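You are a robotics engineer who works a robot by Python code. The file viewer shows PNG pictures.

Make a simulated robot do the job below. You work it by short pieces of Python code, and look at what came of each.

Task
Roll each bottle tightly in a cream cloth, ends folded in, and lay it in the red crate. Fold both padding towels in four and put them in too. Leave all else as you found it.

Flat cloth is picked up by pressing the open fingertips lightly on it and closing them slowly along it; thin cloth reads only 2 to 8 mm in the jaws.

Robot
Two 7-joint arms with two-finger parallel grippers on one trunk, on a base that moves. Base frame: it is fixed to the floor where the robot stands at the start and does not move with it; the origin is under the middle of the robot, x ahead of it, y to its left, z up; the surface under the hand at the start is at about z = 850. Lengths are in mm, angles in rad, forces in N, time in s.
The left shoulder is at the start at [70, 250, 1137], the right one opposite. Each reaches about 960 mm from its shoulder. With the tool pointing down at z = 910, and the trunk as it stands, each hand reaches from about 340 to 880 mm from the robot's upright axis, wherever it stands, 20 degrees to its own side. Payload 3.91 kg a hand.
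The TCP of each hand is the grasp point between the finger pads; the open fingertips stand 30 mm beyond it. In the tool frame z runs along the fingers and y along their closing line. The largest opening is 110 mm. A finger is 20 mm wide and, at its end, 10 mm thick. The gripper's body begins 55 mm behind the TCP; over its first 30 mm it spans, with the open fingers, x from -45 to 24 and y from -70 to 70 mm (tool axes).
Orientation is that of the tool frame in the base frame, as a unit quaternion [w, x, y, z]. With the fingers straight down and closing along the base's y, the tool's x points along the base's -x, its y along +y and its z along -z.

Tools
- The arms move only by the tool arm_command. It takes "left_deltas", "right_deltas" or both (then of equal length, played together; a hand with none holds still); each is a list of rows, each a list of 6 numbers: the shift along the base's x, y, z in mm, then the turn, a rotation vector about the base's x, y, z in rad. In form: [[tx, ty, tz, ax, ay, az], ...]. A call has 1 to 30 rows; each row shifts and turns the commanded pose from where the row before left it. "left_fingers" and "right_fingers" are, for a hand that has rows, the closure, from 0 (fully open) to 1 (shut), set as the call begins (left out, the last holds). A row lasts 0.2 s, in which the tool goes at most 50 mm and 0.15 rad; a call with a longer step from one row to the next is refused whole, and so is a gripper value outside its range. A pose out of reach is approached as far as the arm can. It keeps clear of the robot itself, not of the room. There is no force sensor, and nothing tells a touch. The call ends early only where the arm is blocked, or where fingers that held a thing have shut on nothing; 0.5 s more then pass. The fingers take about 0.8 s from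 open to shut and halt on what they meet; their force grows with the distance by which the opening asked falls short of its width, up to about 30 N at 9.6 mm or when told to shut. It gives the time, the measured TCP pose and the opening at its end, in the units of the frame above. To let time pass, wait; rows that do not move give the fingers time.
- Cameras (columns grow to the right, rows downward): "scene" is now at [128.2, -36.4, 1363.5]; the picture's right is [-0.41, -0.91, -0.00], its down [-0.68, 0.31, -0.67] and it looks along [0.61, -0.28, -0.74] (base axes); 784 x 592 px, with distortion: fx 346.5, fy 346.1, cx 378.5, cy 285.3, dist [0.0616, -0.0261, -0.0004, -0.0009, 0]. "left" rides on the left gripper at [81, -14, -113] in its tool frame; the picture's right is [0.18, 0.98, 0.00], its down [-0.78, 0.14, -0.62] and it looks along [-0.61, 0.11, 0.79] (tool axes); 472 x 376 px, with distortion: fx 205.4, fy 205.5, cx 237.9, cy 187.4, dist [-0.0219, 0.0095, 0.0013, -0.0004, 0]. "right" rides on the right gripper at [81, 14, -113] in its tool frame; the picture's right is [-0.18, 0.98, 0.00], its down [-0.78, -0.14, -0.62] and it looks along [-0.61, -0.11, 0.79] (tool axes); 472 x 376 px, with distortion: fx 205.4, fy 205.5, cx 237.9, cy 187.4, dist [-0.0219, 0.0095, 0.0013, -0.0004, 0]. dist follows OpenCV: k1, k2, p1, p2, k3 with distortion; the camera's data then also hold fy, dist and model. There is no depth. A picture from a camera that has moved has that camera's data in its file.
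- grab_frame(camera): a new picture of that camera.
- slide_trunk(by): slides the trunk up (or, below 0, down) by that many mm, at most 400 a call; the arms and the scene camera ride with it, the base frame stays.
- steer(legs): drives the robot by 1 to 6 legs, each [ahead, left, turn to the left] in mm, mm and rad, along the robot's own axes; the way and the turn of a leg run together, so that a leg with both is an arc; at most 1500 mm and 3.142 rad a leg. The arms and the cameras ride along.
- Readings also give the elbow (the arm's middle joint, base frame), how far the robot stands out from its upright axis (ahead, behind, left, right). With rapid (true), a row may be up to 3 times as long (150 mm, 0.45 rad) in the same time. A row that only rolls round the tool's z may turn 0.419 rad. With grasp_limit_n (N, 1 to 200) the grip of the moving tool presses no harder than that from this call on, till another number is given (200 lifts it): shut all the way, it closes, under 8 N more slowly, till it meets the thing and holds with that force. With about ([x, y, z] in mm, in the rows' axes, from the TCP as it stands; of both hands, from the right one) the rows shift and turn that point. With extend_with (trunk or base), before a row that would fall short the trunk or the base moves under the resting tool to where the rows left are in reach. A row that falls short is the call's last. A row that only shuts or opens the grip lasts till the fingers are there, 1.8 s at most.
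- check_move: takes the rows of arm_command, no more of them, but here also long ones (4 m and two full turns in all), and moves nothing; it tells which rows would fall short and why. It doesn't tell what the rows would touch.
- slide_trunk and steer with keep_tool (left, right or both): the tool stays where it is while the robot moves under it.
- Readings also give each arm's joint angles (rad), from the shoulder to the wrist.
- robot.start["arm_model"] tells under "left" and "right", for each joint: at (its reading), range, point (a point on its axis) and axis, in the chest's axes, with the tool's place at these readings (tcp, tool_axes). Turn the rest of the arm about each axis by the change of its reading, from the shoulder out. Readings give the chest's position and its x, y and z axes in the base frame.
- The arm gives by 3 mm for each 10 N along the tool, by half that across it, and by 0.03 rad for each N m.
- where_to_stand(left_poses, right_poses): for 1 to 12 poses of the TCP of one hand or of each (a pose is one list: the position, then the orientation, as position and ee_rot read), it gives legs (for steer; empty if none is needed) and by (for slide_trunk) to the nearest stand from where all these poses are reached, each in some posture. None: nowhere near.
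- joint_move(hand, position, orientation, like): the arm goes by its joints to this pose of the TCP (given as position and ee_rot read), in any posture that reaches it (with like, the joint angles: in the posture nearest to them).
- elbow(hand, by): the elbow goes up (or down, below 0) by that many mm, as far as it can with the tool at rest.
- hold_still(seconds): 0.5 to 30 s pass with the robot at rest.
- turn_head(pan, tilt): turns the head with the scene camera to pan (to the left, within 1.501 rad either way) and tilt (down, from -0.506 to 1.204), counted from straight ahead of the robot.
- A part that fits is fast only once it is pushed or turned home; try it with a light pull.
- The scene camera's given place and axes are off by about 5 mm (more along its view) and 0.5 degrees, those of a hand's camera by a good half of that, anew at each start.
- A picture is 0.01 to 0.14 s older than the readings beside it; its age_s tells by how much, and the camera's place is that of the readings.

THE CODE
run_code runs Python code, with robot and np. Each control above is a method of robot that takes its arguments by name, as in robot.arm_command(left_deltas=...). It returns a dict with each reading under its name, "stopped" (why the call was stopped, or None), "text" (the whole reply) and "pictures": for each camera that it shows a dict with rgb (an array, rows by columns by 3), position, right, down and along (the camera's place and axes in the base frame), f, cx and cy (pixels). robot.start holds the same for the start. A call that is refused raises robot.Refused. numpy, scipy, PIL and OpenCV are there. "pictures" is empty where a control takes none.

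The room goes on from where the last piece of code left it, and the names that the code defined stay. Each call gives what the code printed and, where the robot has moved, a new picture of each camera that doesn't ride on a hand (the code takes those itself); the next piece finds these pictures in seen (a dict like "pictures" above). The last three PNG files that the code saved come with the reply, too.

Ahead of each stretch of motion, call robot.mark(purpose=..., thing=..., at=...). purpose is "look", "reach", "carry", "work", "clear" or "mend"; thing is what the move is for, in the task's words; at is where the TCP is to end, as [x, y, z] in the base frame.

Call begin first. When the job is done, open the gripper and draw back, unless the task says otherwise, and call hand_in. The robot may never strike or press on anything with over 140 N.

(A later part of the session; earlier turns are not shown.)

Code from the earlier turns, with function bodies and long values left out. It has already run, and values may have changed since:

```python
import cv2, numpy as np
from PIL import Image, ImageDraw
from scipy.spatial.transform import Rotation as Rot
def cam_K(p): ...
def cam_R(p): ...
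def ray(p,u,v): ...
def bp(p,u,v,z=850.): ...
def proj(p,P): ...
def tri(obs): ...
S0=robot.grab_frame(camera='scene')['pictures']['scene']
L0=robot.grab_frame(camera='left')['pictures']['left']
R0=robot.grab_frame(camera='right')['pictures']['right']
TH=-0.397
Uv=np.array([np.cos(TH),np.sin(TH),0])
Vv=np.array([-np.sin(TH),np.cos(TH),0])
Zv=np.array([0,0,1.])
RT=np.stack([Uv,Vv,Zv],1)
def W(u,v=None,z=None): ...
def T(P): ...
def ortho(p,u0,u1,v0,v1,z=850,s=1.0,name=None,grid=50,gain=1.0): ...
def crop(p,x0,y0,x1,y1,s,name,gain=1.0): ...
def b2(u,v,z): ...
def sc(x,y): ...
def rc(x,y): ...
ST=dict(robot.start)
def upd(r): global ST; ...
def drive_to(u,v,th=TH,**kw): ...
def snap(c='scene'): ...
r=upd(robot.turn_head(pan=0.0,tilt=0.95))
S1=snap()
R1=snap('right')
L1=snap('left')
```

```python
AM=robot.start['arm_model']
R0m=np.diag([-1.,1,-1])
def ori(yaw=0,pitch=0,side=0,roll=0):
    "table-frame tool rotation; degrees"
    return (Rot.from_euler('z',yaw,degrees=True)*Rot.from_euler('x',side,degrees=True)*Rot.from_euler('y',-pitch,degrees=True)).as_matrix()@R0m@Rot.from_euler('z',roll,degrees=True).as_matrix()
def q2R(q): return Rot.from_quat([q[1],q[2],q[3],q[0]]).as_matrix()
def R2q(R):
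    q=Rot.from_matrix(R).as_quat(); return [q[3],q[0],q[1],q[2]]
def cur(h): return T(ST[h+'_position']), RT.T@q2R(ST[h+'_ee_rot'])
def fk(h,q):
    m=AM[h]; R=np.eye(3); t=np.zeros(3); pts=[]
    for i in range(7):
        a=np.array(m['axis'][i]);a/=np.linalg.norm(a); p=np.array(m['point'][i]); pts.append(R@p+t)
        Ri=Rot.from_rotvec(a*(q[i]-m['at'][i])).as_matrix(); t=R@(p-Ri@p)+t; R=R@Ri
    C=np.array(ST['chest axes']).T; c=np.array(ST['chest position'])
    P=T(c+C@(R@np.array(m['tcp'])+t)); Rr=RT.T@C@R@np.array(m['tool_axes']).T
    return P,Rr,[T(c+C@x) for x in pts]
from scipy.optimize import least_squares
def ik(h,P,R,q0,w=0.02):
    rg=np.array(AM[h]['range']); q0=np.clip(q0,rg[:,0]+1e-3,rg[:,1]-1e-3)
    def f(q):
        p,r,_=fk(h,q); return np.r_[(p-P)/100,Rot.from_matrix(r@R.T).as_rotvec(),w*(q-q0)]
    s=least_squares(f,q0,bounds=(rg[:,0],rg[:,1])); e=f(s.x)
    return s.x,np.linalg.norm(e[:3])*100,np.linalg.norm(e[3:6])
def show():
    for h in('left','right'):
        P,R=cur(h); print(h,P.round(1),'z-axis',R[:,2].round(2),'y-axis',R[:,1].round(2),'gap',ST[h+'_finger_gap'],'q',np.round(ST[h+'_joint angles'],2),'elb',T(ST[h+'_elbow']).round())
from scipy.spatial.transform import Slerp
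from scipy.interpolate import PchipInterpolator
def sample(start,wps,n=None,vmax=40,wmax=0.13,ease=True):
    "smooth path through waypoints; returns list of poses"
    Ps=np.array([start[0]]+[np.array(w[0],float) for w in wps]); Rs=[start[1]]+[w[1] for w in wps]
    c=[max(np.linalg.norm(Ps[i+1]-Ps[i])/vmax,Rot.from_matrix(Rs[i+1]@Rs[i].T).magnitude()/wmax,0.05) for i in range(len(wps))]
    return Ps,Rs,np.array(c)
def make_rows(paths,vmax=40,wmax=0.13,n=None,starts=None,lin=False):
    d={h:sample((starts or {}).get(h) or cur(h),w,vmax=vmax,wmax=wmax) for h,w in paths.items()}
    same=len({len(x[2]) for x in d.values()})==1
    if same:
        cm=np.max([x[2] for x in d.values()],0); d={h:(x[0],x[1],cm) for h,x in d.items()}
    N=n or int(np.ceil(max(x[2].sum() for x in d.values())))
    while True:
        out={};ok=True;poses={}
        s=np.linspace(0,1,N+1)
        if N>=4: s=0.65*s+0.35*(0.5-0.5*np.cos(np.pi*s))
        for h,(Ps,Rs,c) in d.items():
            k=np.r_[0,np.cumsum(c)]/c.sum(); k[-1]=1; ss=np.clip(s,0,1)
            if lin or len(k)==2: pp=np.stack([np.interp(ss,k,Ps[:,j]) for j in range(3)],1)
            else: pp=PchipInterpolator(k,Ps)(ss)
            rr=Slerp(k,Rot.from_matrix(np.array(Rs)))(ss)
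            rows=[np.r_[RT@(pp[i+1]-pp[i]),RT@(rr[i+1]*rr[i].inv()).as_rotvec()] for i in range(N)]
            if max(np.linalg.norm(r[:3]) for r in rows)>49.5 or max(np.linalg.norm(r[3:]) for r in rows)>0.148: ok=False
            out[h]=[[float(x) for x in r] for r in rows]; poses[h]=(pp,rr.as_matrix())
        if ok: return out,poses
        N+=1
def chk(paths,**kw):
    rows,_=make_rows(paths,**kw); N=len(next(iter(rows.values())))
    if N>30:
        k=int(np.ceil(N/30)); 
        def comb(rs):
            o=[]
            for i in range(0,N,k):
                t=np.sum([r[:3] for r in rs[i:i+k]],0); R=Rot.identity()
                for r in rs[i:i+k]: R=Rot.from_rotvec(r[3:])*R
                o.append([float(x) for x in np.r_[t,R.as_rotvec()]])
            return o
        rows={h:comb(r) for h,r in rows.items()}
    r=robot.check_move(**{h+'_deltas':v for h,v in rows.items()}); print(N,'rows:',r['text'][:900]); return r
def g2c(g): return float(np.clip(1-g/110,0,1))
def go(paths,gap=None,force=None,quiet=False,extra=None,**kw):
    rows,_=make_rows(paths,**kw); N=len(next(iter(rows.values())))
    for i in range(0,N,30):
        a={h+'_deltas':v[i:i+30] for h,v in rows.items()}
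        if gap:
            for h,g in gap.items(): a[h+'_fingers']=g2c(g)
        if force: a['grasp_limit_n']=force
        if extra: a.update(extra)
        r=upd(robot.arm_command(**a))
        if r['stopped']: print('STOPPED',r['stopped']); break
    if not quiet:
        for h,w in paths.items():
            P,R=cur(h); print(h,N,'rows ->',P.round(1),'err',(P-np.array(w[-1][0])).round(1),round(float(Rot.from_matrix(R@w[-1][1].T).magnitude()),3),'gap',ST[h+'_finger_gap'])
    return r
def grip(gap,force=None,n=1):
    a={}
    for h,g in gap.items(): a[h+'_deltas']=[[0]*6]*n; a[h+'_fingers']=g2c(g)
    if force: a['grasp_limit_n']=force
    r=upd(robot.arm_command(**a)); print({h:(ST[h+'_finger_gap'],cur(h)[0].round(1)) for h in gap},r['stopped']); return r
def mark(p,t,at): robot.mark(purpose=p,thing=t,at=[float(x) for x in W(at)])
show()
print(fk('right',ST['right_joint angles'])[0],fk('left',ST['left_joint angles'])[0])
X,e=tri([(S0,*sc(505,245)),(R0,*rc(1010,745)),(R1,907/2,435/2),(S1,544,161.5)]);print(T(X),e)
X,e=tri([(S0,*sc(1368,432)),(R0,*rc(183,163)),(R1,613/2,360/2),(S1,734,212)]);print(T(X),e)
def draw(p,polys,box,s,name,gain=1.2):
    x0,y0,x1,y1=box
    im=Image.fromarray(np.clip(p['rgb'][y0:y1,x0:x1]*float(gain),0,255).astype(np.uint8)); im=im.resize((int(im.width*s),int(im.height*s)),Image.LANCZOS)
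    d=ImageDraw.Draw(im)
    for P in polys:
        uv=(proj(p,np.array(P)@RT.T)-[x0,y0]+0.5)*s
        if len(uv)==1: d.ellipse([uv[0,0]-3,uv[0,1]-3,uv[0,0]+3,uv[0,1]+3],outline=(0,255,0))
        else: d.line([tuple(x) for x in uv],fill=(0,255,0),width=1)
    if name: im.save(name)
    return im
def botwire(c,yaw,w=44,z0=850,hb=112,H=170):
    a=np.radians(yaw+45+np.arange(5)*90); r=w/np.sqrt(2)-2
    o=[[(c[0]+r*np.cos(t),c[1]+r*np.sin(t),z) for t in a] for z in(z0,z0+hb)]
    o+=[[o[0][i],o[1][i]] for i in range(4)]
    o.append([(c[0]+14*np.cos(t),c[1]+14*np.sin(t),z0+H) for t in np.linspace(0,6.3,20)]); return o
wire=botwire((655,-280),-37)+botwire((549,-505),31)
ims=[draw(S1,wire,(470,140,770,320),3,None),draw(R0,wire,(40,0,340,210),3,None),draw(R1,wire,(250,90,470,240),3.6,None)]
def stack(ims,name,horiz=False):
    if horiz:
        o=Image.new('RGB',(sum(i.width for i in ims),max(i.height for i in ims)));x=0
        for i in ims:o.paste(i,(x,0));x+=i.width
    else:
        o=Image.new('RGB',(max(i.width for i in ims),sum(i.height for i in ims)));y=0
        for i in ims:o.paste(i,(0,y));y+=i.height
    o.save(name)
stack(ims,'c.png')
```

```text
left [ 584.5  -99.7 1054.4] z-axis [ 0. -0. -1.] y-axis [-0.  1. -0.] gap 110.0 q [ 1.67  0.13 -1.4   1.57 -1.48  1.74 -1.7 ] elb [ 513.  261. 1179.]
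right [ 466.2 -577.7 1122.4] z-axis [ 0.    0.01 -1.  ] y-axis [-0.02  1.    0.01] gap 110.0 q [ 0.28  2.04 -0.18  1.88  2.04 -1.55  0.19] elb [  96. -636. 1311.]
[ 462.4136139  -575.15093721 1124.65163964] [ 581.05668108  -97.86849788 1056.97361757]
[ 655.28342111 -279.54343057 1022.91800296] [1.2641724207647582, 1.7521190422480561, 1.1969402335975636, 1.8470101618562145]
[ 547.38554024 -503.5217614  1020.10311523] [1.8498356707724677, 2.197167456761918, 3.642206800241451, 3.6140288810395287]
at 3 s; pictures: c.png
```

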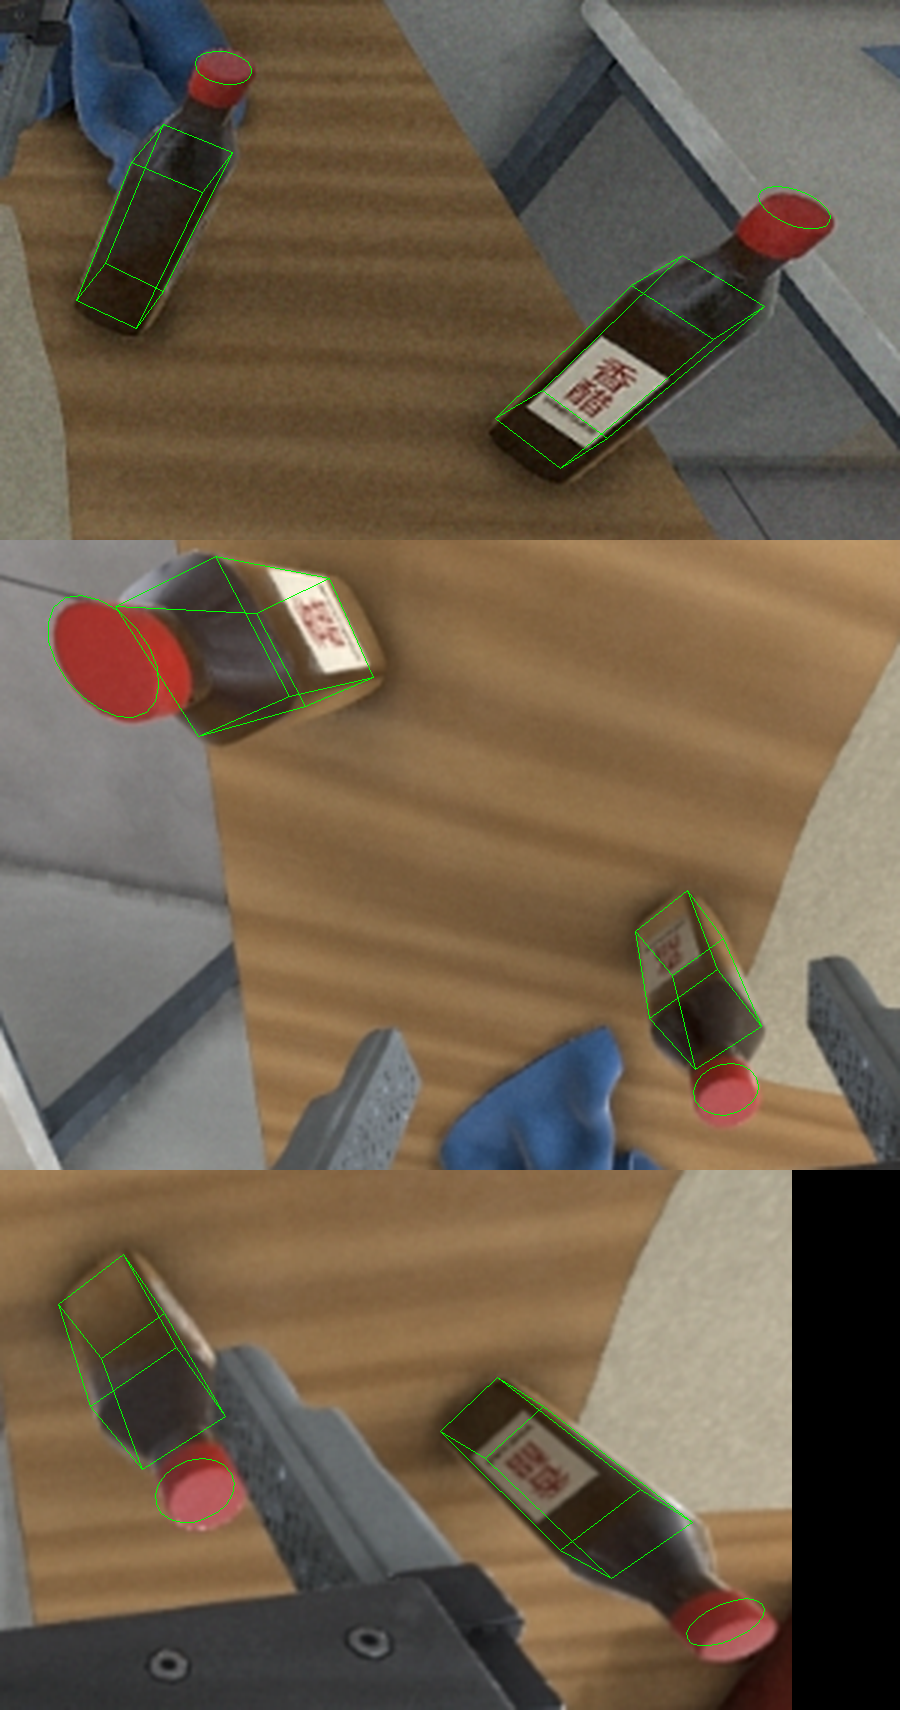

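```python
def hd(yaw): return np.array([np.cos(np.radians(yaw)),np.sin(np.radians(yaw)),0])
B1=np.array([655,-279,850.]);y1=-37
Rg=ori(y1,60); Pg=B1-14*hd(y1)+[0,0,72]
Ppre=Pg-75*Rg[:,2]
Rp=ori(0,-30); Pp=np.array([553,4,889.])
pathR=[([490,-400,1090],ori(-15,25)),([540,-220,1020],ori(-33,52)),(Ppre,Rg),(Pg,Rg),(Pg+[-10,5,70],Rg),([580,-100,990],ori(-15,15)),(Pp+[0,0,40],Rp),(Pp,Rp)]
pathL=[([680,260,1040],ori())]
chk({'right':pathR})
chk({'left':pathL})
q=np.array(ST['right_joint angles'])
rows,poses=make_rows({'right':pathR})
for i,(P,R) in enumerate(zip(*poses['right'])):
    q,e1,e2=ik('right',P,R,q)
    if i%3==0: print(i,P.round(),q.round(2),round(e1,1),round(e2,3),fk('right',q)[2][3].round())
```

```text
35 rows: right hand would fall short: row 7, 8, 9, 11, 12, 13, 14, 15, 16, 17, 18 (row 7: joint 1, 2 at its end (1 is at the shoulder); short by 41.0 mm and 0.105 rad; the last pose is in reach with the trunk moved by 50.0 mm; with extend_with the robot looks for a place from which the rows are in reach)
10 rows: every row is in reach
0 [ 466. -578. 1122.] [ 0.26  2.03 -0.17  1.87  2.04 -1.55  0.18] 0.0 0.0 [ 100. -637. 1310.]
3 [ 473. -505. 1113.] [ 0.28  2.05 -0.13  2.09  1.97 -1.35  0.52] 0.0 0.0 [  95. -632. 1318.]
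6 [ 486. -422. 1095.] [ 0.11  2.14  0.05  2.31  1.78 -1.1   1.01] 0.0 0.0 [ 122. -613. 1355.]
9 [ 504. -313. 1069.] [-0.28  2.47  0.39  2.47  1.41 -0.97  1.85] 0.0 0.0 [ 230. -517. 1438.]
12 [ 535. -222. 1027.] [-1.01  2.57  1.04  2.4   1.1  -1.7   2.34] 0.0 0.001 [ 422. -476. 1312.]
15 [ 611. -243.  945.] [-1.15  2.57  0.85  2.23  0.77 -1.56  2.38] 7.4 0.14 [ 444. -478. 1265.]
18 [ 634. -266.  992.] [-1.11  2.57  0.89  2.16  0.82 -1.67  2.29] 0.0 0.0 [ 439. -478. 1278.]
21 [ 610. -209.  992.] [-1.1   2.55  1.03  2.15  1.12 -1.48  2.06] 0.0 0.0 [ 435. -480. 1283.]
24 [ 586. -122.  991.] [-1.15  2.57  1.19  2.08  1.44 -1.26  1.82] 6.6 0.119 [ 443. -475. 1271.]
27 [570. -63. 985.] [-1.15  2.57  1.17  2.02  1.76 -0.99  1.56] 19.5 0.312 [ 444. -475. 1270.]
30 [558. -15. 963.] [-1.15  2.57  1.09  2.01  2.01 -0.74  1.35] 41.3 0.545 [ 444. -476. 1269.]
33 [553.   4. 932.] [-1.15  2.57  0.99  2.01  2.22 -0.61  1.16] 61.9 0.704 [ 444. -476. 1267.]
at 3 s; pictures: scene
```

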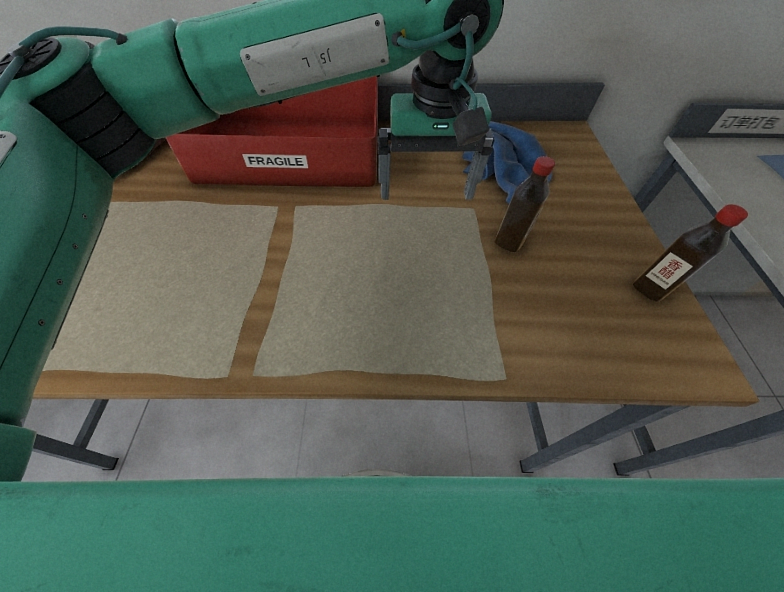

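```python
def margin(h,q):
    rg=np.array(AM[h]['range']); return np.minimum(q-rg[:,0],rg[:,1]-q)
def family(h,P,R,q0,ezs=(900,950,1000,1050,1100,1150,1200,1250,1300)):
    rg=np.array(AM[h]['range'])
    for ez in ezs:
        def f(q):
            p,r,pts=fk(h,q); return np.r_[(p-P)/50,2*Rot.from_matrix(r@R.T).as_rotvec(),(pts[3][2]-ez)/500,0.003*(q-q0)]
        s=least_squares(f,q0,bounds=(rg[:,0],rg[:,1])); p,r,pts=fk(h,s.x)
        print('  ',ez,s.x.round(2),'err',round(np.linalg.norm(p-P),1),'elbow',pts[3].round(),'margin',margin(h,s.x).min().round(2))
qn=np.array([0.9,0.7,0.9,1.6,1.3,-1.4,1.0])
for n,P,R in [('pre',Ppre,Rg),('g',Pg,Rg),('place',Pp,Rp),('near',[385,-195,880],ori()),('far',[735,-195,880],ori()),('roll',[540,-80,895],ori(0,0,60)),('roll0',[540,0,895],ori(0,0,0))]:
    print(n); family('right',np.array(P),R,qn,ezs=(1000,1080,1160,1240))
```

```text
pre
   1000 [ 1.43  0.7  -1.67  2.25  0.46 -2.01  2.01] err 2.1 elbow [ 441. -515. 1090.] margin 0.0
   1080 [ 1.55  0.66 -1.8   2.24  0.56 -2.01  2.12] err 0.9 elbow [ 453. -502. 1125.] margin 0.0
   1160 [ 1.66  0.61 -1.92  2.23  0.64 -1.98  2.22] err 0.0 elbow [ 462. -488. 1160.] margin 0.02
   1240 [ 1.9   0.51 -2.18  2.23  0.8  -1.82  2.41] err 0.0 elbow [ 467. -453. 1240.] margin 0.18
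g
   1000 [ 1.1   0.73 -1.37  2.09  0.18 -1.95  1.72] err 0.0 elbow [ 405. -526. 1000.] margin 0.06
   1080 [ 1.39  0.74 -1.71  2.09  0.38 -1.88  1.96] err 0.0 elbow [ 430. -527. 1080.] margin 0.12
   1160 [ 1.67  0.67 -2.04  2.09  0.55 -1.78  2.18] err 0.0 elbow [ 449. -507. 1160.] margin 0.23
   1240 [ 1.91  0.53 -2.33  2.09  0.71 -1.63  2.39] err 0.0 elbow [ 462. -463. 1240.] margin 0.23
place
   1000 [ 1.2   0.19 -1.28  1.46  1.7  -1.9   1.32] err 0.0 elbow [ 495. -329. 1000.] margin 0.1
   1080 [ 1.43  0.22 -1.59  1.46  1.93 -1.67  1.26] err 0.0 elbow [ 514. -340. 1080.] margin 0.34
   1160 [ 1.64  0.18 -1.89  1.46  2.18 -1.46  1.15] err 0.0 elbow [ 519. -327. 1160.] margin 0.54
   1240 [ 1.86  0.07 -2.21  1.46  2.49 -1.28  0.97] err 0.0 elbow [ 509. -285. 1240.] margin 0.35
near
   1000 [ 1.04  0.84 -1.27  2.5   1.27 -1.78  1.59] err 0.0 elbow [ 372. -559. 1000.] margin 0.02
   1080 [ 1.36  0.87 -1.62  2.5   1.33 -1.56  1.65] err 0.0 elbow [ 394. -565. 1080.] margin 0.02
   1160 [ 1.68  0.82 -1.95  2.5   1.37 -1.34  1.7 ] err 0.0 elbow [ 411. -553. 1160.] margin 0.02
   1240 [ 1.94  0.71 -2.23  2.5   1.41 -1.1   1.74] err 0.0 elbow [ 421. -522. 1240.] margin 0.02
far
   1000 [ 1.16  0.47 -1.06  1.37  1.14 -1.78  0.78] err 0.0 elbow [ 463. -437. 1000.] margin 0.22
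   1080 [ 1.4   0.53 -1.48  1.37  1.43 -1.55  0.84] err 0.0 elbow [ 475. -458. 1080.] margin 0.46
   1160 [ 1.65  0.51 -1.88  1.37  1.7  -1.32  0.85] err 0.0 elbow [ 482. -451. 1160.] margin 0.68
   1240 [ 1.88  0.39 -2.3   1.37  2.03 -1.07  0.77] err 0.0 elbow [ 486. -410. 1240.] margin 0.26
roll
   1000 [ 1.02  0.88 -1.31  2.02  1.85 -0.68  0.79] err 0.0 elbow [ 360. -568. 1000.] margin 0.49
   1080 [ 1.37  0.89 -1.74  2.02  2.13 -0.46  0.61] err 0.0 elbow [ 388. -570. 1080.] margin 0.49
   1160 [ 1.69  0.8  -2.14  2.02  2.73 -0.29  0.11] err 0.0 elbow [ 415. -549. 1160.] margin 0.13
   1240 [ 1.76  0.77 -2.22  2.03  2.86 -0.27  0.01] err 0.5 elbow [ 421. -540. 1181.] margin 0.0
roll0
   1000 [ 1.2   0.26 -1.3   1.82  1.26 -1.82  1.48] err 0.0 elbow [ 490. -357. 1000.] margin 0.19
   1080 [ 1.42  0.29 -1.54  1.82  1.43 -1.59  1.54] err 0.0 elbow [ 508. -369. 1080.] margin 0.42
   1160 [ 1.64  0.28 -1.78  1.82  1.59 -1.37  1.55] err 0.0 elbow [ 513. -362. 1160.] margin 0.64
   1240 [ 1.86  0.2  -2.03  1.82  1.76 -1.13  1.53] err 0.0 elbow [ 505. -335. 1240.] margin 0.54
at 3 s; pictures: none, as the robot has not moved
```

```python
mark('reach','first bottle',Pg)
r=upd(robot.slide_trunk(by=90))
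go({'left':[([680,270,1060],ori())]},gap={'left':50})
Pv=np.array([555,-205,1090.]);Rv=ori(-32,45)
qv,e1,e2=ik('right',Pv,Rv,np.array([1.6,0.62,-1.9,2.2,0.7,-1.8,2.2]));print(qv.round(2),e1,e2,fk('right',qv)[2][3].round())
q0=np.array(ST['right_joint angles'])
for t in np.linspace(0,1,9):
    P,R,pts=fk('right',q0+(qv-q0)*t); print(P.round(),(P+30*R[:,2]).round(),pts[3].round(),pts[5].round())
```

```text
left 10 rows -> [ 677.9  271.2 1061.6] err [-2.1  1.2  1.6] 0.005 gap 49.9
[ 1.73  0.66 -1.75  2.31  0.97 -1.89  2.15] 0.005241894890309826 0.00012701521069768403 [ 450. -500. 1277.]
[ 462. -575. 1216.] [ 462. -575. 1186.] [  96. -635. 1403.] [ 462. -576. 1406.]
[ 452. -577. 1150.] [ 451. -576. 1120.] [  95. -661. 1334.] [ 458. -586. 1340.]
[ 459. -549. 1092.] [ 458. -547. 1062.] [ 118. -674. 1269.] [ 471. -561. 1282.]
[ 479. -500. 1051.] [ 477. -498. 1021.] [ 163. -673. 1216.] [ 493. -507. 1240.]
[ 504. -437. 1030.] [ 503. -438. 1000.] [ 222. -660. 1183.] [ 512. -432. 1219.]
[ 527. -370. 1027.] [ 528. -374.  997.] [ 289. -635. 1173.] [ 518. -347. 1215.]
[ 544. -306. 1039.] [ 549. -313. 1011.] [ 354. -599. 1187.] [ 507. -263. 1221.]
[ 553. -250. 1062.] [ 564. -260. 1036.] [ 410. -553. 1223.] [ 479. -189. 1226.]
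[ 555. -205. 1090.] [ 573. -216. 1069.] [ 450. -500. 1277.] [ 441. -134. 1224.]
at 8 s; pictures: scene
```

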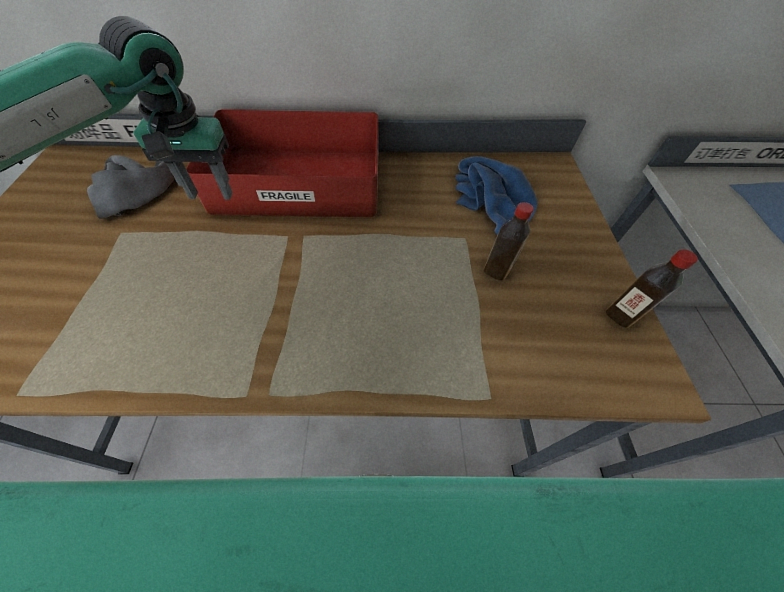

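```python
S2=snap()
Pv=np.array([570,-215,1185.]);Rv=ori(-28,30)
qv,e1,e2=ik('right',Pv,Rv,np.array([1.7,0.66,-1.6,2.2,1.0,-1.8,2.0]));print(qv.round(2),e1,e2,fk('right',qv)[2][3].round())
zmin=1e9
for t in np.linspace(0,1,9):
    P,R,pts=fk('right',q0+(qv-q0)*t); print((P+30*R[:,2]).round(),pts[3].round()); zmin=min(zmin,(P+30*R[:,2])[2])
if zmin>1055 and e1<1:
    r=upd(robot.joint_move(hand='right',position=W(Pv).tolist(),orientation=[float(x) for x in R2q(RT@Rv)],like=[float(x) for x in qv]))
    print(r['stopped']);show()
    chk({'right':[(Ppre+[-8,6,50],ori(y1,55)),(Ppre,Rg),(Pg,Rg),(Pg+[-10,5,70],Rg),([580,-100,990],ori(-15,15)),(Pp+[0,0,40],Rp),(Pp,Rp)]})
```

```text
[ 1.79  0.76 -1.46  2.16  1.34 -1.86  1.83] 0.004972825385666801 0.0001769357110248857 [ 422. -532. 1298.]
[ 462. -575. 1186.] [  96. -635. 1403.]
[ 457. -572. 1142.] [  92. -659. 1338.]
[ 468. -545. 1103.] [ 111. -672. 1278.]
[ 491. -501. 1078.] [ 151. -674. 1229.]
[ 519. -445. 1069.] [ 206. -665. 1198.]
[ 545. -385. 1076.] [ 269. -646. 1190.]
[ 565. -325. 1096.] [ 331. -616. 1206.]
[ 578. -269. 1125.] [ 384. -578. 1243.]
[ 583. -222. 1159.] [ 422. -532. 1298.]
None
left [ 678.   272.1 1061.3] z-axis [-0.  0. -1.] y-axis [-0.  1.  0.] gap 49.9 q [ 1.52  0.84 -1.43  1.62 -1.6   1.68 -2.37] elb [ 394.  512. 1215.]
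right [ 570.4 -214.8 1184.3] z-axis [ 0.44 -0.23 -0.87] y-axis [ 0.47  0.89 -0.  ] gap 110.0 q [ 1.83  0.76 -1.49  2.17  1.37 -1.84  1.84] elb [ 419. -534. 1306.]
26 rows: every row is in reach
at 12 s; pictures: scene
```

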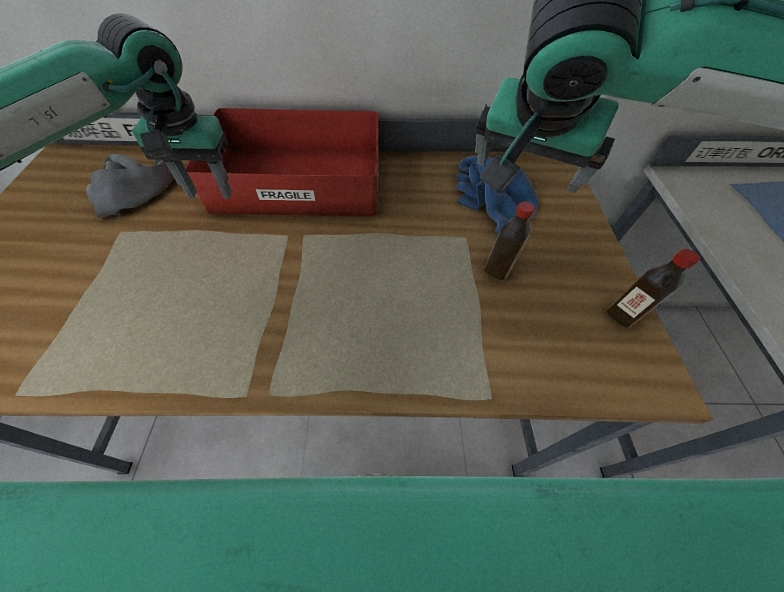

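```python
R2=snap('right')
go({'right':[(Ppre+[-10,8,60],ori(y1,54)),(Ppre,Rg)]})
show()
R3=snap('right')
wire=botwire((655,-279),-37,H=173)
stack([draw(R2,wire,(0,0,472,376),2,None),draw(R3,wire,(0,0,472,376),2,None)],'c.png',True)
```

```text
right 6 rows -> [ 591.2 -231.6  959.8] err [-0.7 -0.1  0.3] 0.006 gap 110.0
left [ 678.   272.2 1060.9] z-axis [-0.  0. -1.] y-axis [-0.  1.  0.] gap 49.9 q [ 1.51  0.84 -1.43  1.62 -1.61  1.67 -2.37] elb [ 394.  512. 1218.]
right [ 591.2 -231.6  959.8] z-axis [ 0.69 -0.52 -0.5 ] y-axis [0.6 0.8 0. ] gap 110.0 q [ 1.63  0.51 -2.18  2.15  0.58 -1.88  2.44] elb [ 482. -453. 1241.]
at 14 s; pictures: scene, c.png
```

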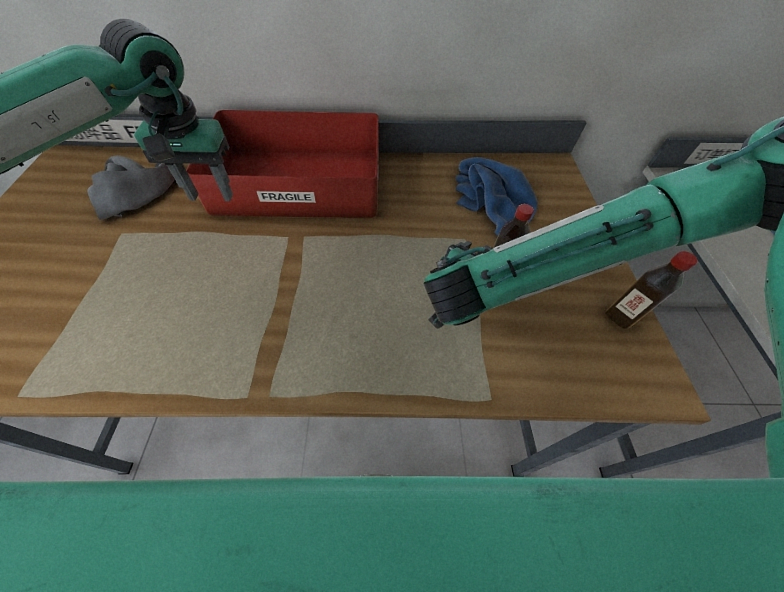

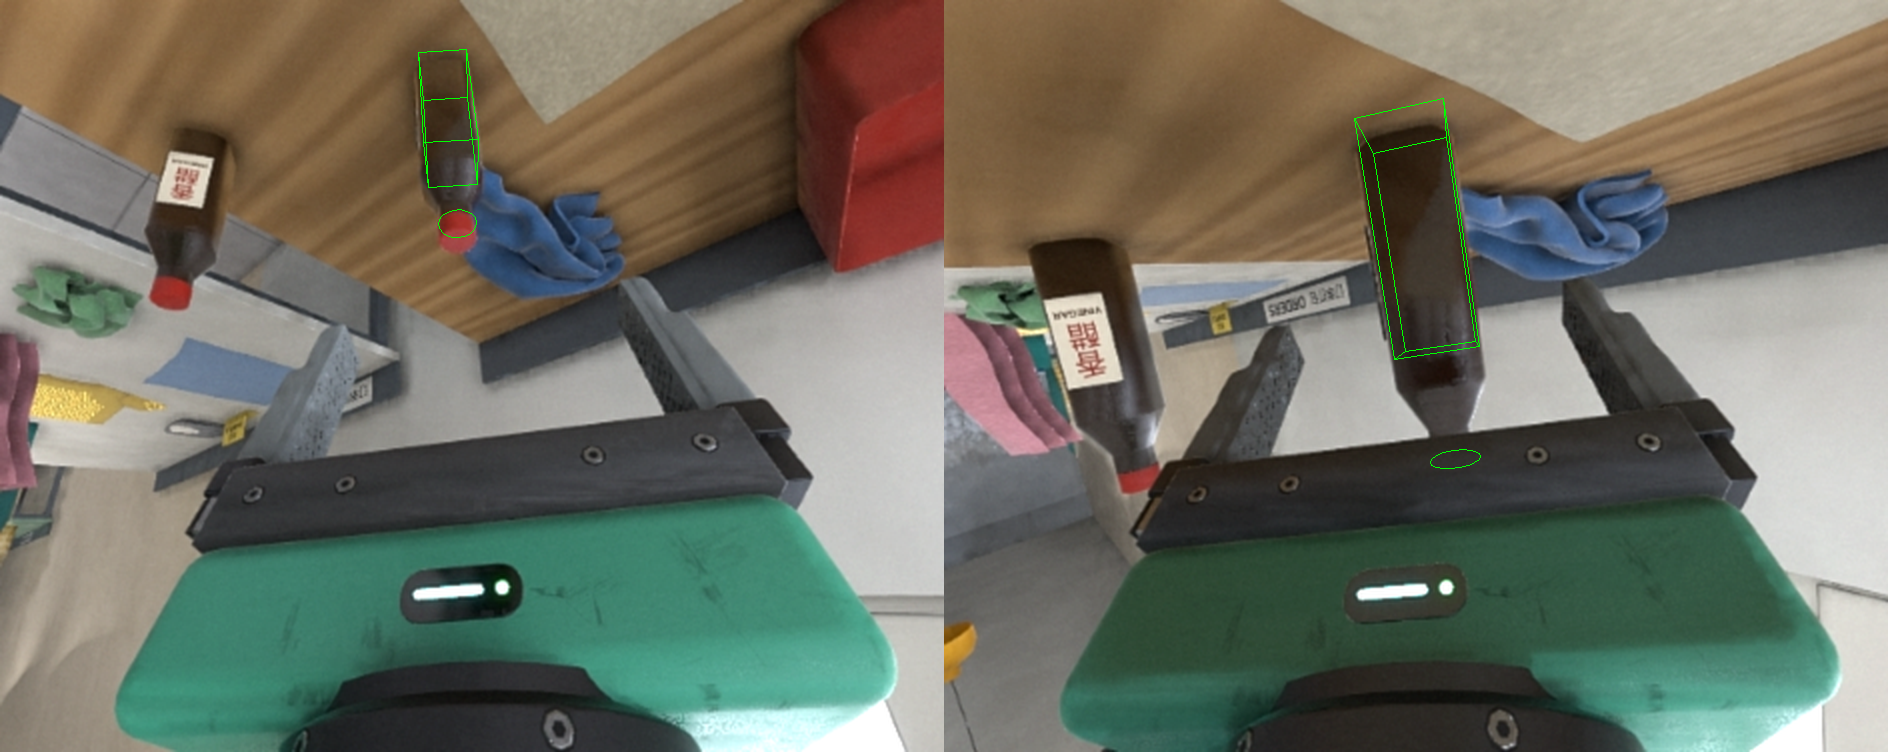

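```python
def toolpts(h,pts):
    P,R=cur(h); return [P+R@np.array(p,float) for p in pts]
def fingers(h):
    g=ST[h+'_finger_gap']/2
    return [toolpts(h,[(-10,s*g,-20),(-10,s*g,30),(10,s*g,30),(10,s*g,-20)]) for s in(1,-1)]+[toolpts(h,[(10,s*g,30),(10,s*(g+10),30),(10,s*(g+10),0)]) for s in(1,-1)]
draw(R3,fingers('right')+wire+[[(741,-221,852)]],(110,30,400,250),5,'c.png',1.5)
L3=snap('left')
draw(L3,fingers('left'),(110,60,400,250),4,'d.png',1.2)
X,e=tri([(R2,545/2,123/2),(R3,(1582-944)/2,141/2)]);print(T(X),e)
print(T(bp(R2,545/2,123/2,852)),T(bp(R3,(1582-944)/2,141/2,852)),T(bp(S2,466,239,852)),T(bp(S1,475,208.5,852)))
```

```text
[ 751.42821839 -227.47057401  857.43359915] [0.29127528414379367, 0.291275284143818]
[ 755.38081118 -228.93792245  852.        ] [ 767.79324595 -232.8094594   852.        ] [ 736.55765472 -223.25524682  852.        ] [ 737.1952231  -224.39551891  852.        ]
at 14 s; pictures: c.png, d.png
```

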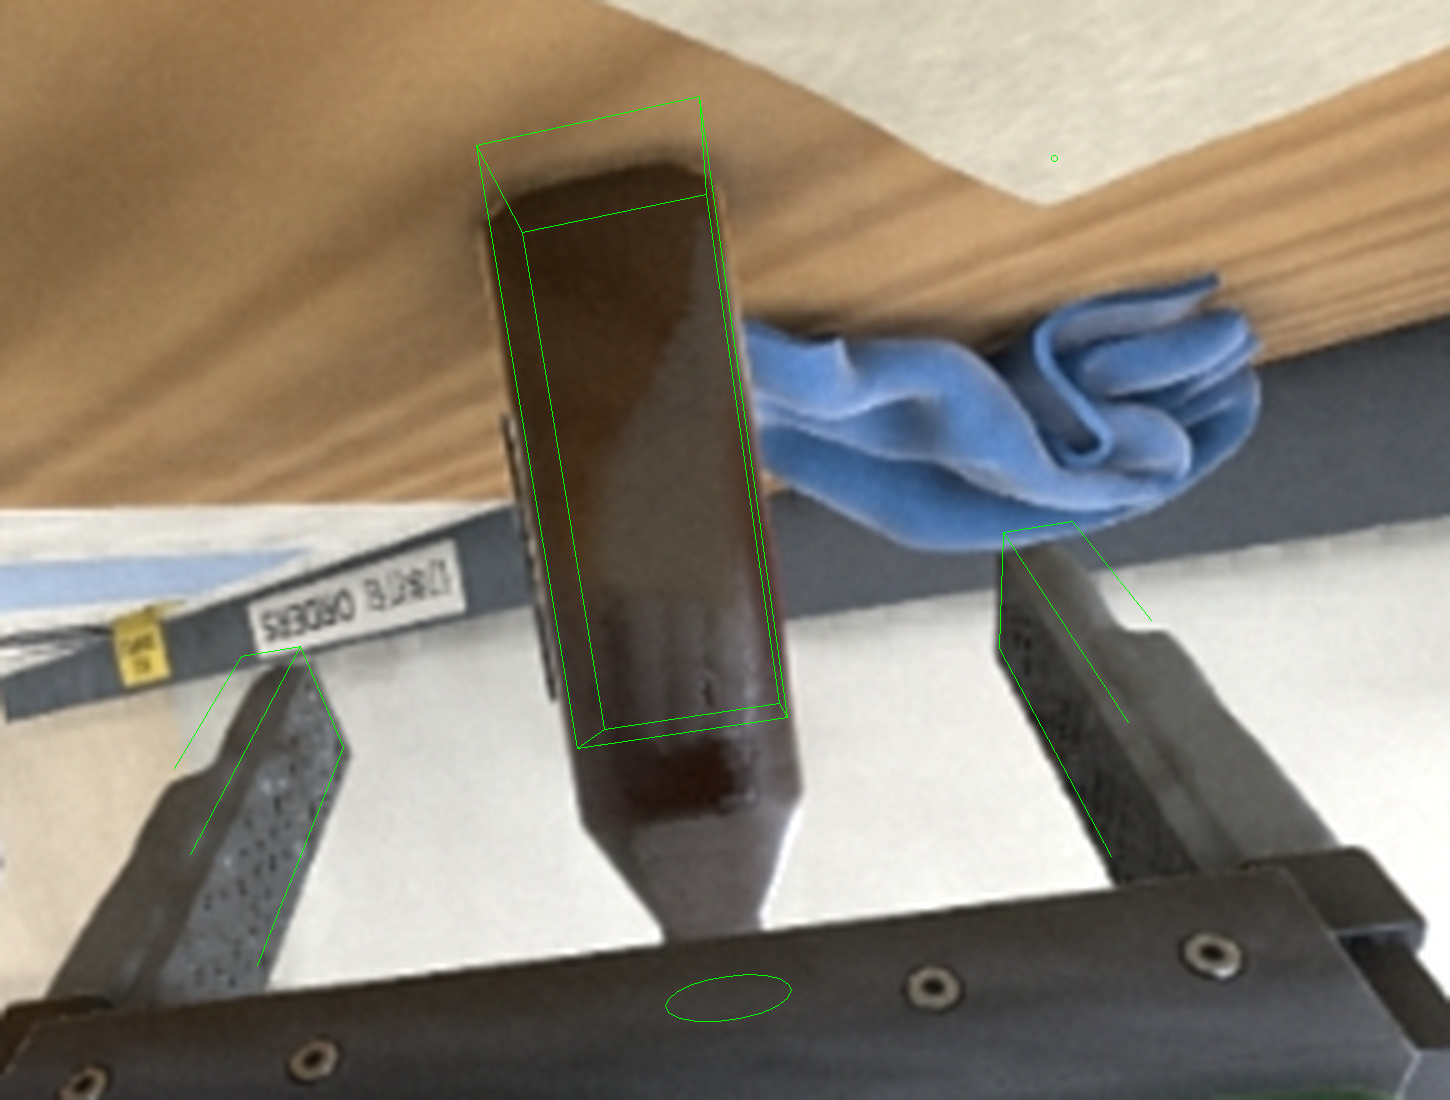

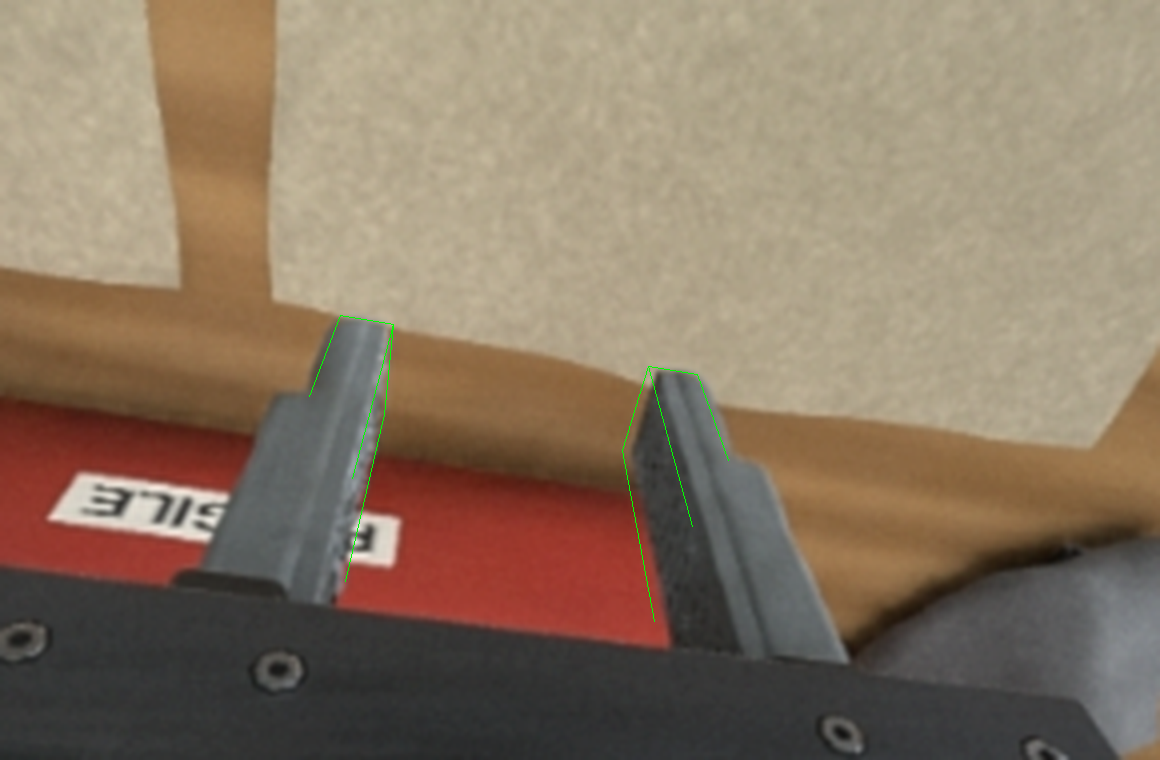

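```python
S3=snap()
LM={'1FL':(746,572),'1FR':(742,192),'1NR':(369,201),'1NL':(373,580),'2FL':(745,156),'2FR':(741,-221),'2NR':(368,-214),'2NL':(371,164)}
pics={'S0':S0,'S1':S1,'S2':S2,'L0':L0,'L1':L1,'L3':L3,'R0':R0,'R1':R1,'R2':R2,'R3':R3}
def cream(p):
    a=cv2.GaussianBlur(p['rgb'].astype(np.float32),(0,0),0.7); return (a[...,2]/(a[...,0]+5)).astype(np.float32)
obs=[];tiles=[]
for n,p in pics.items():
    ch=cream(p);H,Wd=ch.shape
    for k,(u,v) in LM.items():
        x,y=proj(p,W(u,v,852))[0]
        if not(14<x<Wd-14 and 14<y<H-14): continue
        x0,y0=int(x)-13,int(y)-13
        sub=ch[y0:y0+27,x0:x0+27]; e=cv2.cornerMinEigenVal(cv2.GaussianBlur(sub,(0,0),1.0),5); e[:2]=0;e[-2:]=0;e[:,:2]=0;e[:,-2:]=0
        j,i=np.unravel_index(e.argmax(),e.shape)
        c=np.array([[[x0+i,y0+j]]],np.float32); cv2.cornerSubPix(ch,c,(5,5),(1,1),(3,30,0.01)); c=c.ravel()
        t=Image.fromarray(p['rgb'][y0:y0+27,x0:x0+27]).resize((162,162),Image.BICUBIC); d=ImageDraw.Draw(t)
        cx,cy=(c[0]-x0+.5)*6,(c[1]-y0+.5)*6; d.ellipse([cx-3,cy-3,cx+3,cy+3],outline=(255,0,0)); d.text((2,2),f'{len(obs)} {n} {k}',fill=(0,0,255))
        tiles.append(t);obs.append((n,k,c))
o=Image.new('RGB',(162*9,162*((len(tiles)+8)//9)))
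for i,t in enumerate(tiles): o.paste(t,(162*(i%9),162*(i//9)))
o.save('c.png')
```

```text
at 14 s; pictures: c.png
```

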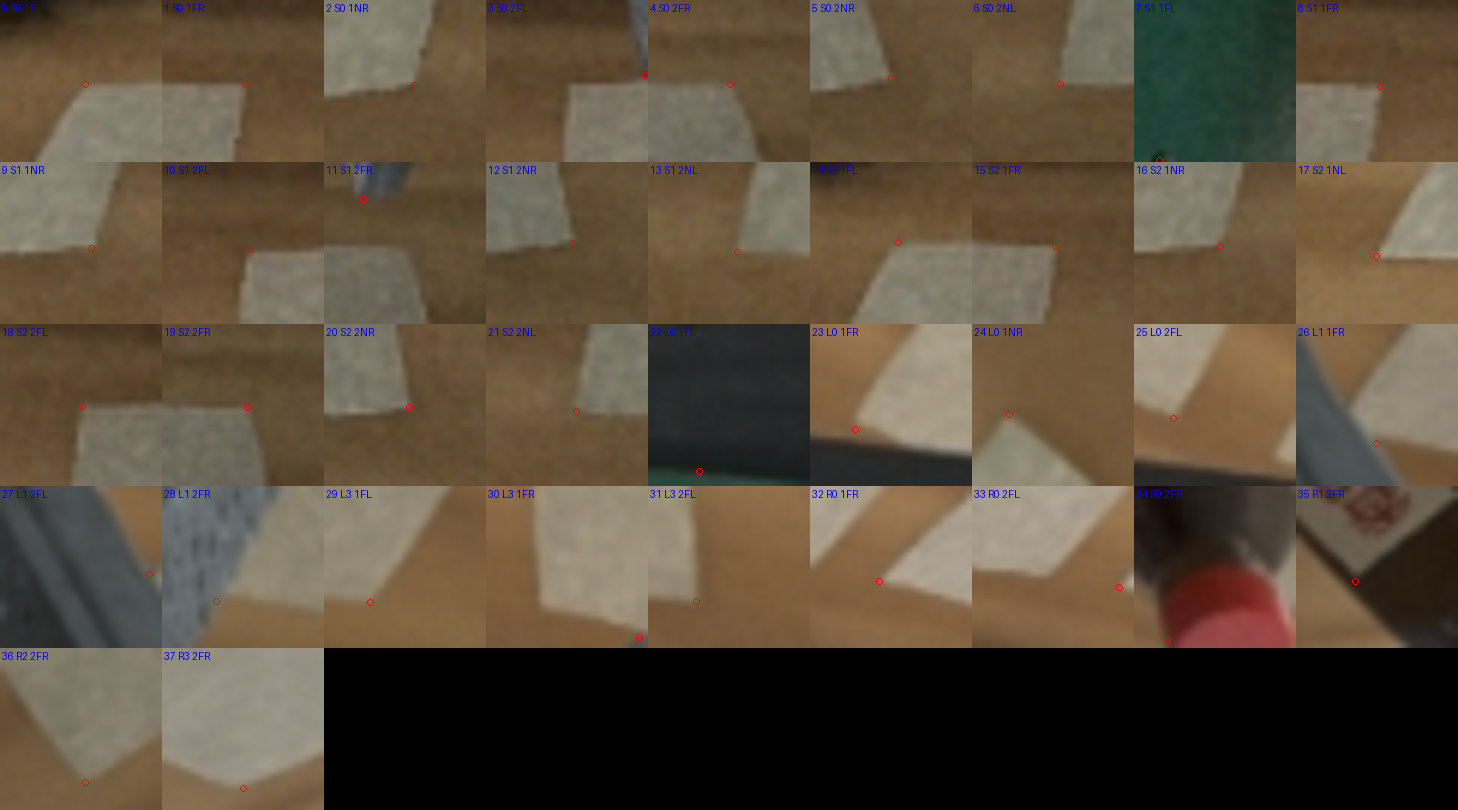

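```python
bad={3,7,11,22,26,27,28,30,33,34,35}
O=[o for i,o in enumerate(obs) if i not in bad]
O+=[('R2','cap1',np.array([458/2-.25,238/2-.25])),('R0','cap1',np.array(rc(1010,745))),('S0','cap1',np.array(sc(505,245))),('R1','cap1',np.array([907/2,435/2])),('S1','cap1',np.array([544,161.5])),
    ('S0','cap2',np.array(sc(1368,432))),('R0','cap2',np.array(rc(183,163))),('R1','cap2',np.array([613/2,360/2])),('S1','cap2',np.array([734,212.]))]
def fix(p,c,dp=None):
    R=cam_R(p); q=dict(p); R2_=Rot.from_rotvec(c[:3]).as_matrix()@R
    q['right'],q['down'],q['along']=R2_; q['position']=np.array(p['position'])+R.T@c[3:6]+(0 if dp is None else dp); return q
# finger corner observations (camera vs tool)
def tp(h,x,y,z): return W(toolpts(h,[(x,y,z)])[0])
FO=[('R3',tp('right',10,-55,30),(110+302/5-.5,30+659/5-.5)),('R3',tp('right',-10,-55,30),(110+350/5-.5,30+757/5-.5)),('R3',tp('right',10,55,30),(110+1001/5-.5,30+544/5-.5)),('R3',tp('right',-10,55,30),(110+997/5-.5,30+657/5-.5)),
    ('L3',tp('left',10,-25,30),(110+393/4-.5,60+324/4-.5)),('L3',tp('left',10,25,30),(110+655/4-.5,60+370/4-.5)),('L3',tp('left',-10,25,30),(110+631/4-.5,60+453/4-.5))]
lk=list(LM);pk=list(pics)
def unpack(x):
    C={'S':x[0:6],'L':x[6:12],'R':x[12:18]};zt=x[18];L={k:np.r_[x[19+2*i:21+2*i],zt] for i,k in enumerate(lk)}
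    L['cap1']=x[35:38];L['cap2']=x[38:41];D={k:x[41+3*i:44+3*i] for i,k in enumerate(pk)};return C,L,D
def res(x):
    C,L,D=unpack(x);r=[]
    F={n:fix(pics[n],C[n[0]],D[n]) for n in pk}
    for n,k,c in O: r+=list((proj(F[n],W(L[k]))[0]-c)/0.7)
    for n,P,c in FO: r+=list((proj(fix(pics[n],C[n[0]]),P)[0]-c)/0.8)
    r+=list(C['S'][:3]/0.007)+list(C['S'][3:]/[4,4,7])
    for k in 'LR': r+=list(C[k][:3]/0.005)+list(C[k][3:]/2.5)
    for n in pk: r+=list(D[n]/(1.0 if n[0]=='S' else 2.5))
    r.append((x[18]-852)/6); r.append((L['cap1'][2]-L['cap2'][2])/1)
    return np.array(r)
x0=np.r_[np.zeros(18),852,np.ravel([LM[k] for k in lk]),655,-279,1023,547,-503,1020,np.zeros(30)]
s=least_squares(res,x0,x_scale=np.r_[([.005]*3+[3]*3)*3,np.ones(53)*3]);C,L,D=unpack(s.x)
print('rms',np.sqrt((s.fun**2).mean()))
for k in C:print(k,np.degrees(C[k][:3]).round(2),C[k][3:].round(1))
for k in L:print(k,L[k].round(1))
for k in D:print(k,T(D[k]).round(1))
```

```text
rms 0.4586964090602238
S [-0.27 -0.33  0.  ] [ 1.3 -4.6  4.2]
L [-0.06 -0.17  0.16] [-1.1 -0.7  2.9]
R [-0.05  0.23 -0.28] [ 0.4 -1.3 -1.5]
1FL [753.6 560.8 855. ]
1FR [750.3 185.5 855. ]
1NR [376.6 193.8 855. ]
1NL [379.6 569.2 855. ]
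2FL [751.9 148.4 855. ]
2FR [ 749.1 -226.2  855. ]
2NR [ 376.4 -218.   855. ]
2NL [378.5 157.  855. ]
cap1 [ 656.1 -281.9 1027.6]
cap2 [ 547.3 -502.6 1026.8]
S0 [ 0.3  0.  -0.5]
S1 [ 0.2 -0.2  1. ]
S2 [-0.2  0.1 -0.3]
L0 [-0.8  2.3 -0.9]
L1 [ 0. -0. -0.]
L3 [-1.6 -0.1  0. ]
R0 [ 1.7 -0.8  1.5]
R1 [1.6 0.1 1.9]
R2 [-2.   0.3 -1.6]
R3 [-1.1 -1.2 -2.2]
at 14 s; pictures: none, as the robot has not moved
```

```python
CAL={'scene':C['S'].copy(),'left':C['L'].copy(),'right':C['R'].copy()}
def snap(c='scene'): return fix(robot.grab_frame(camera=c)['pictures'][c],CAL[c])
ZT=853.
B1=np.array([657.5,-281,855.]);Pg=B1-14*hd(y1)+[0,0,72]
mark('reach','first bottle',Pg)
go({'right':[(Pg,Rg)]},vmax=25,gap={'right':85})
R4=snap('right')
draw(R4,botwire(B1,-37,w=46,z0=855,hb=118,H=173)+fingers('right'),(0,0,472,376),2.5,'c.png',1.5)
```

```text
right 4 rows -> [ 646.8 -272.5  926.7] err [ 0.5  0.1 -0.3] 0.004 gap 85.0
at 15 s; pictures: scene, c.png
```

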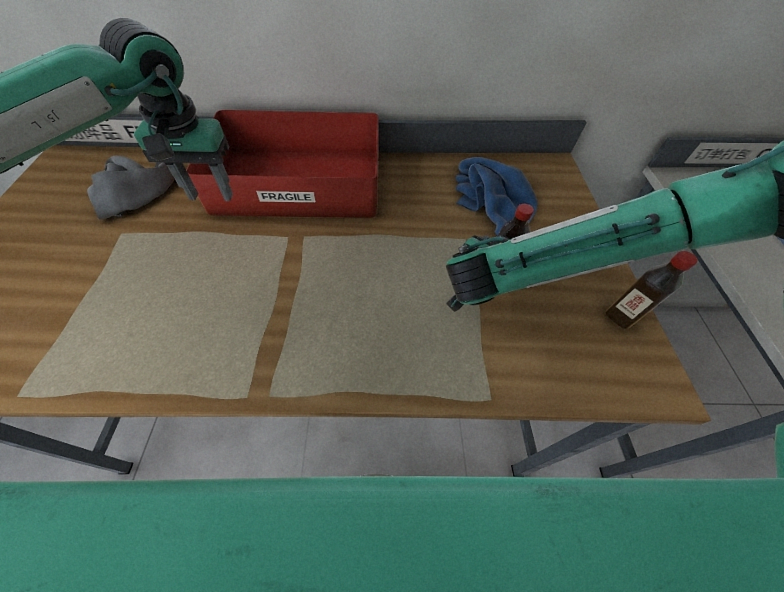

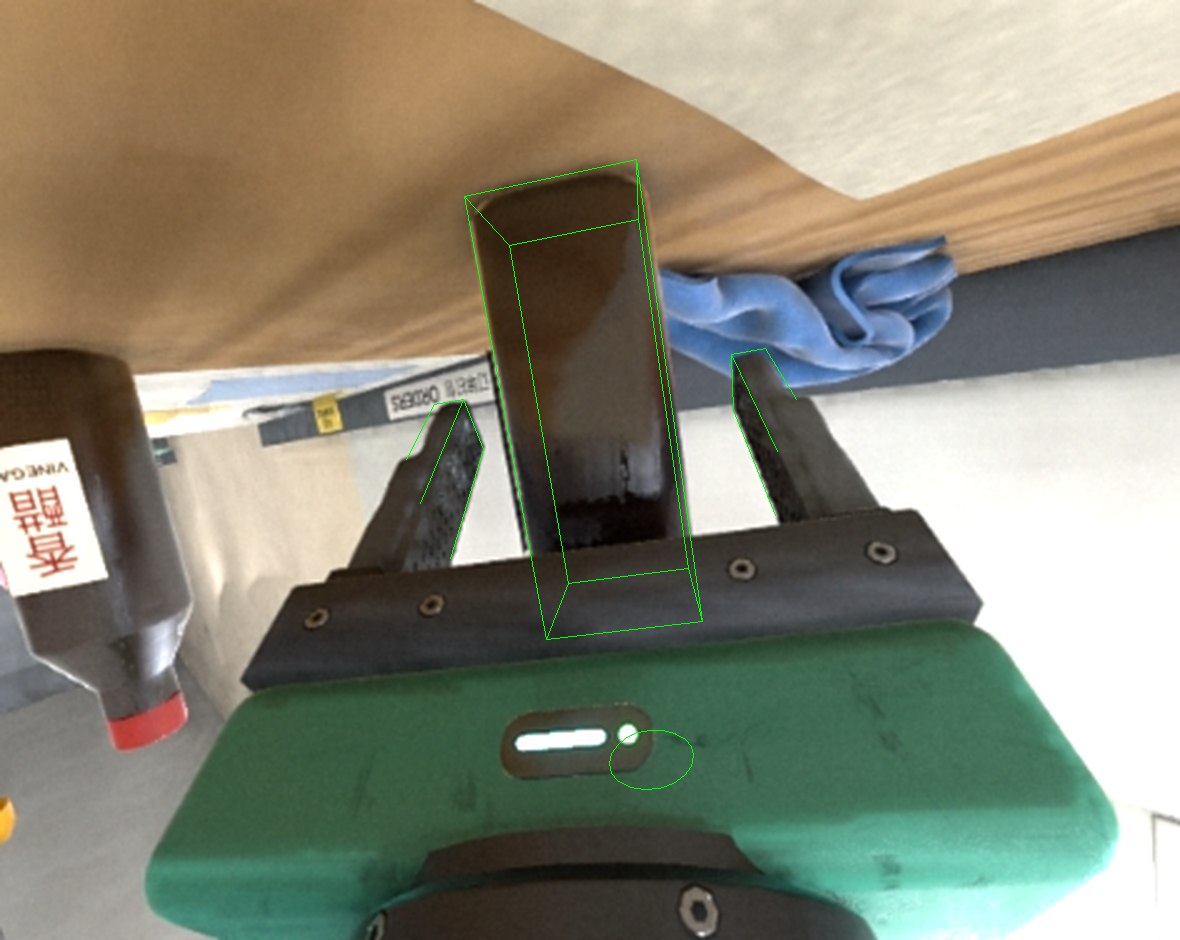

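```python
grip({'right':0},force=25)
R5=snap('right')
draw(R5,botwire(B1,-37,w=46,z0=855,hb=118,H=173)+fingers('right'),(100,20,400,260),3,'c.png',1.5)
S2c=fix(S2,CAL['scene'])
ortho(S2c,320,820,-300,640,855,1.6,'o.png',gain=1.3)
```

```text
{'right': (49.7, array([ 646.6, -272.6,  927.2]))} None
at 17 s; pictures: scene, c.png, o.png
```

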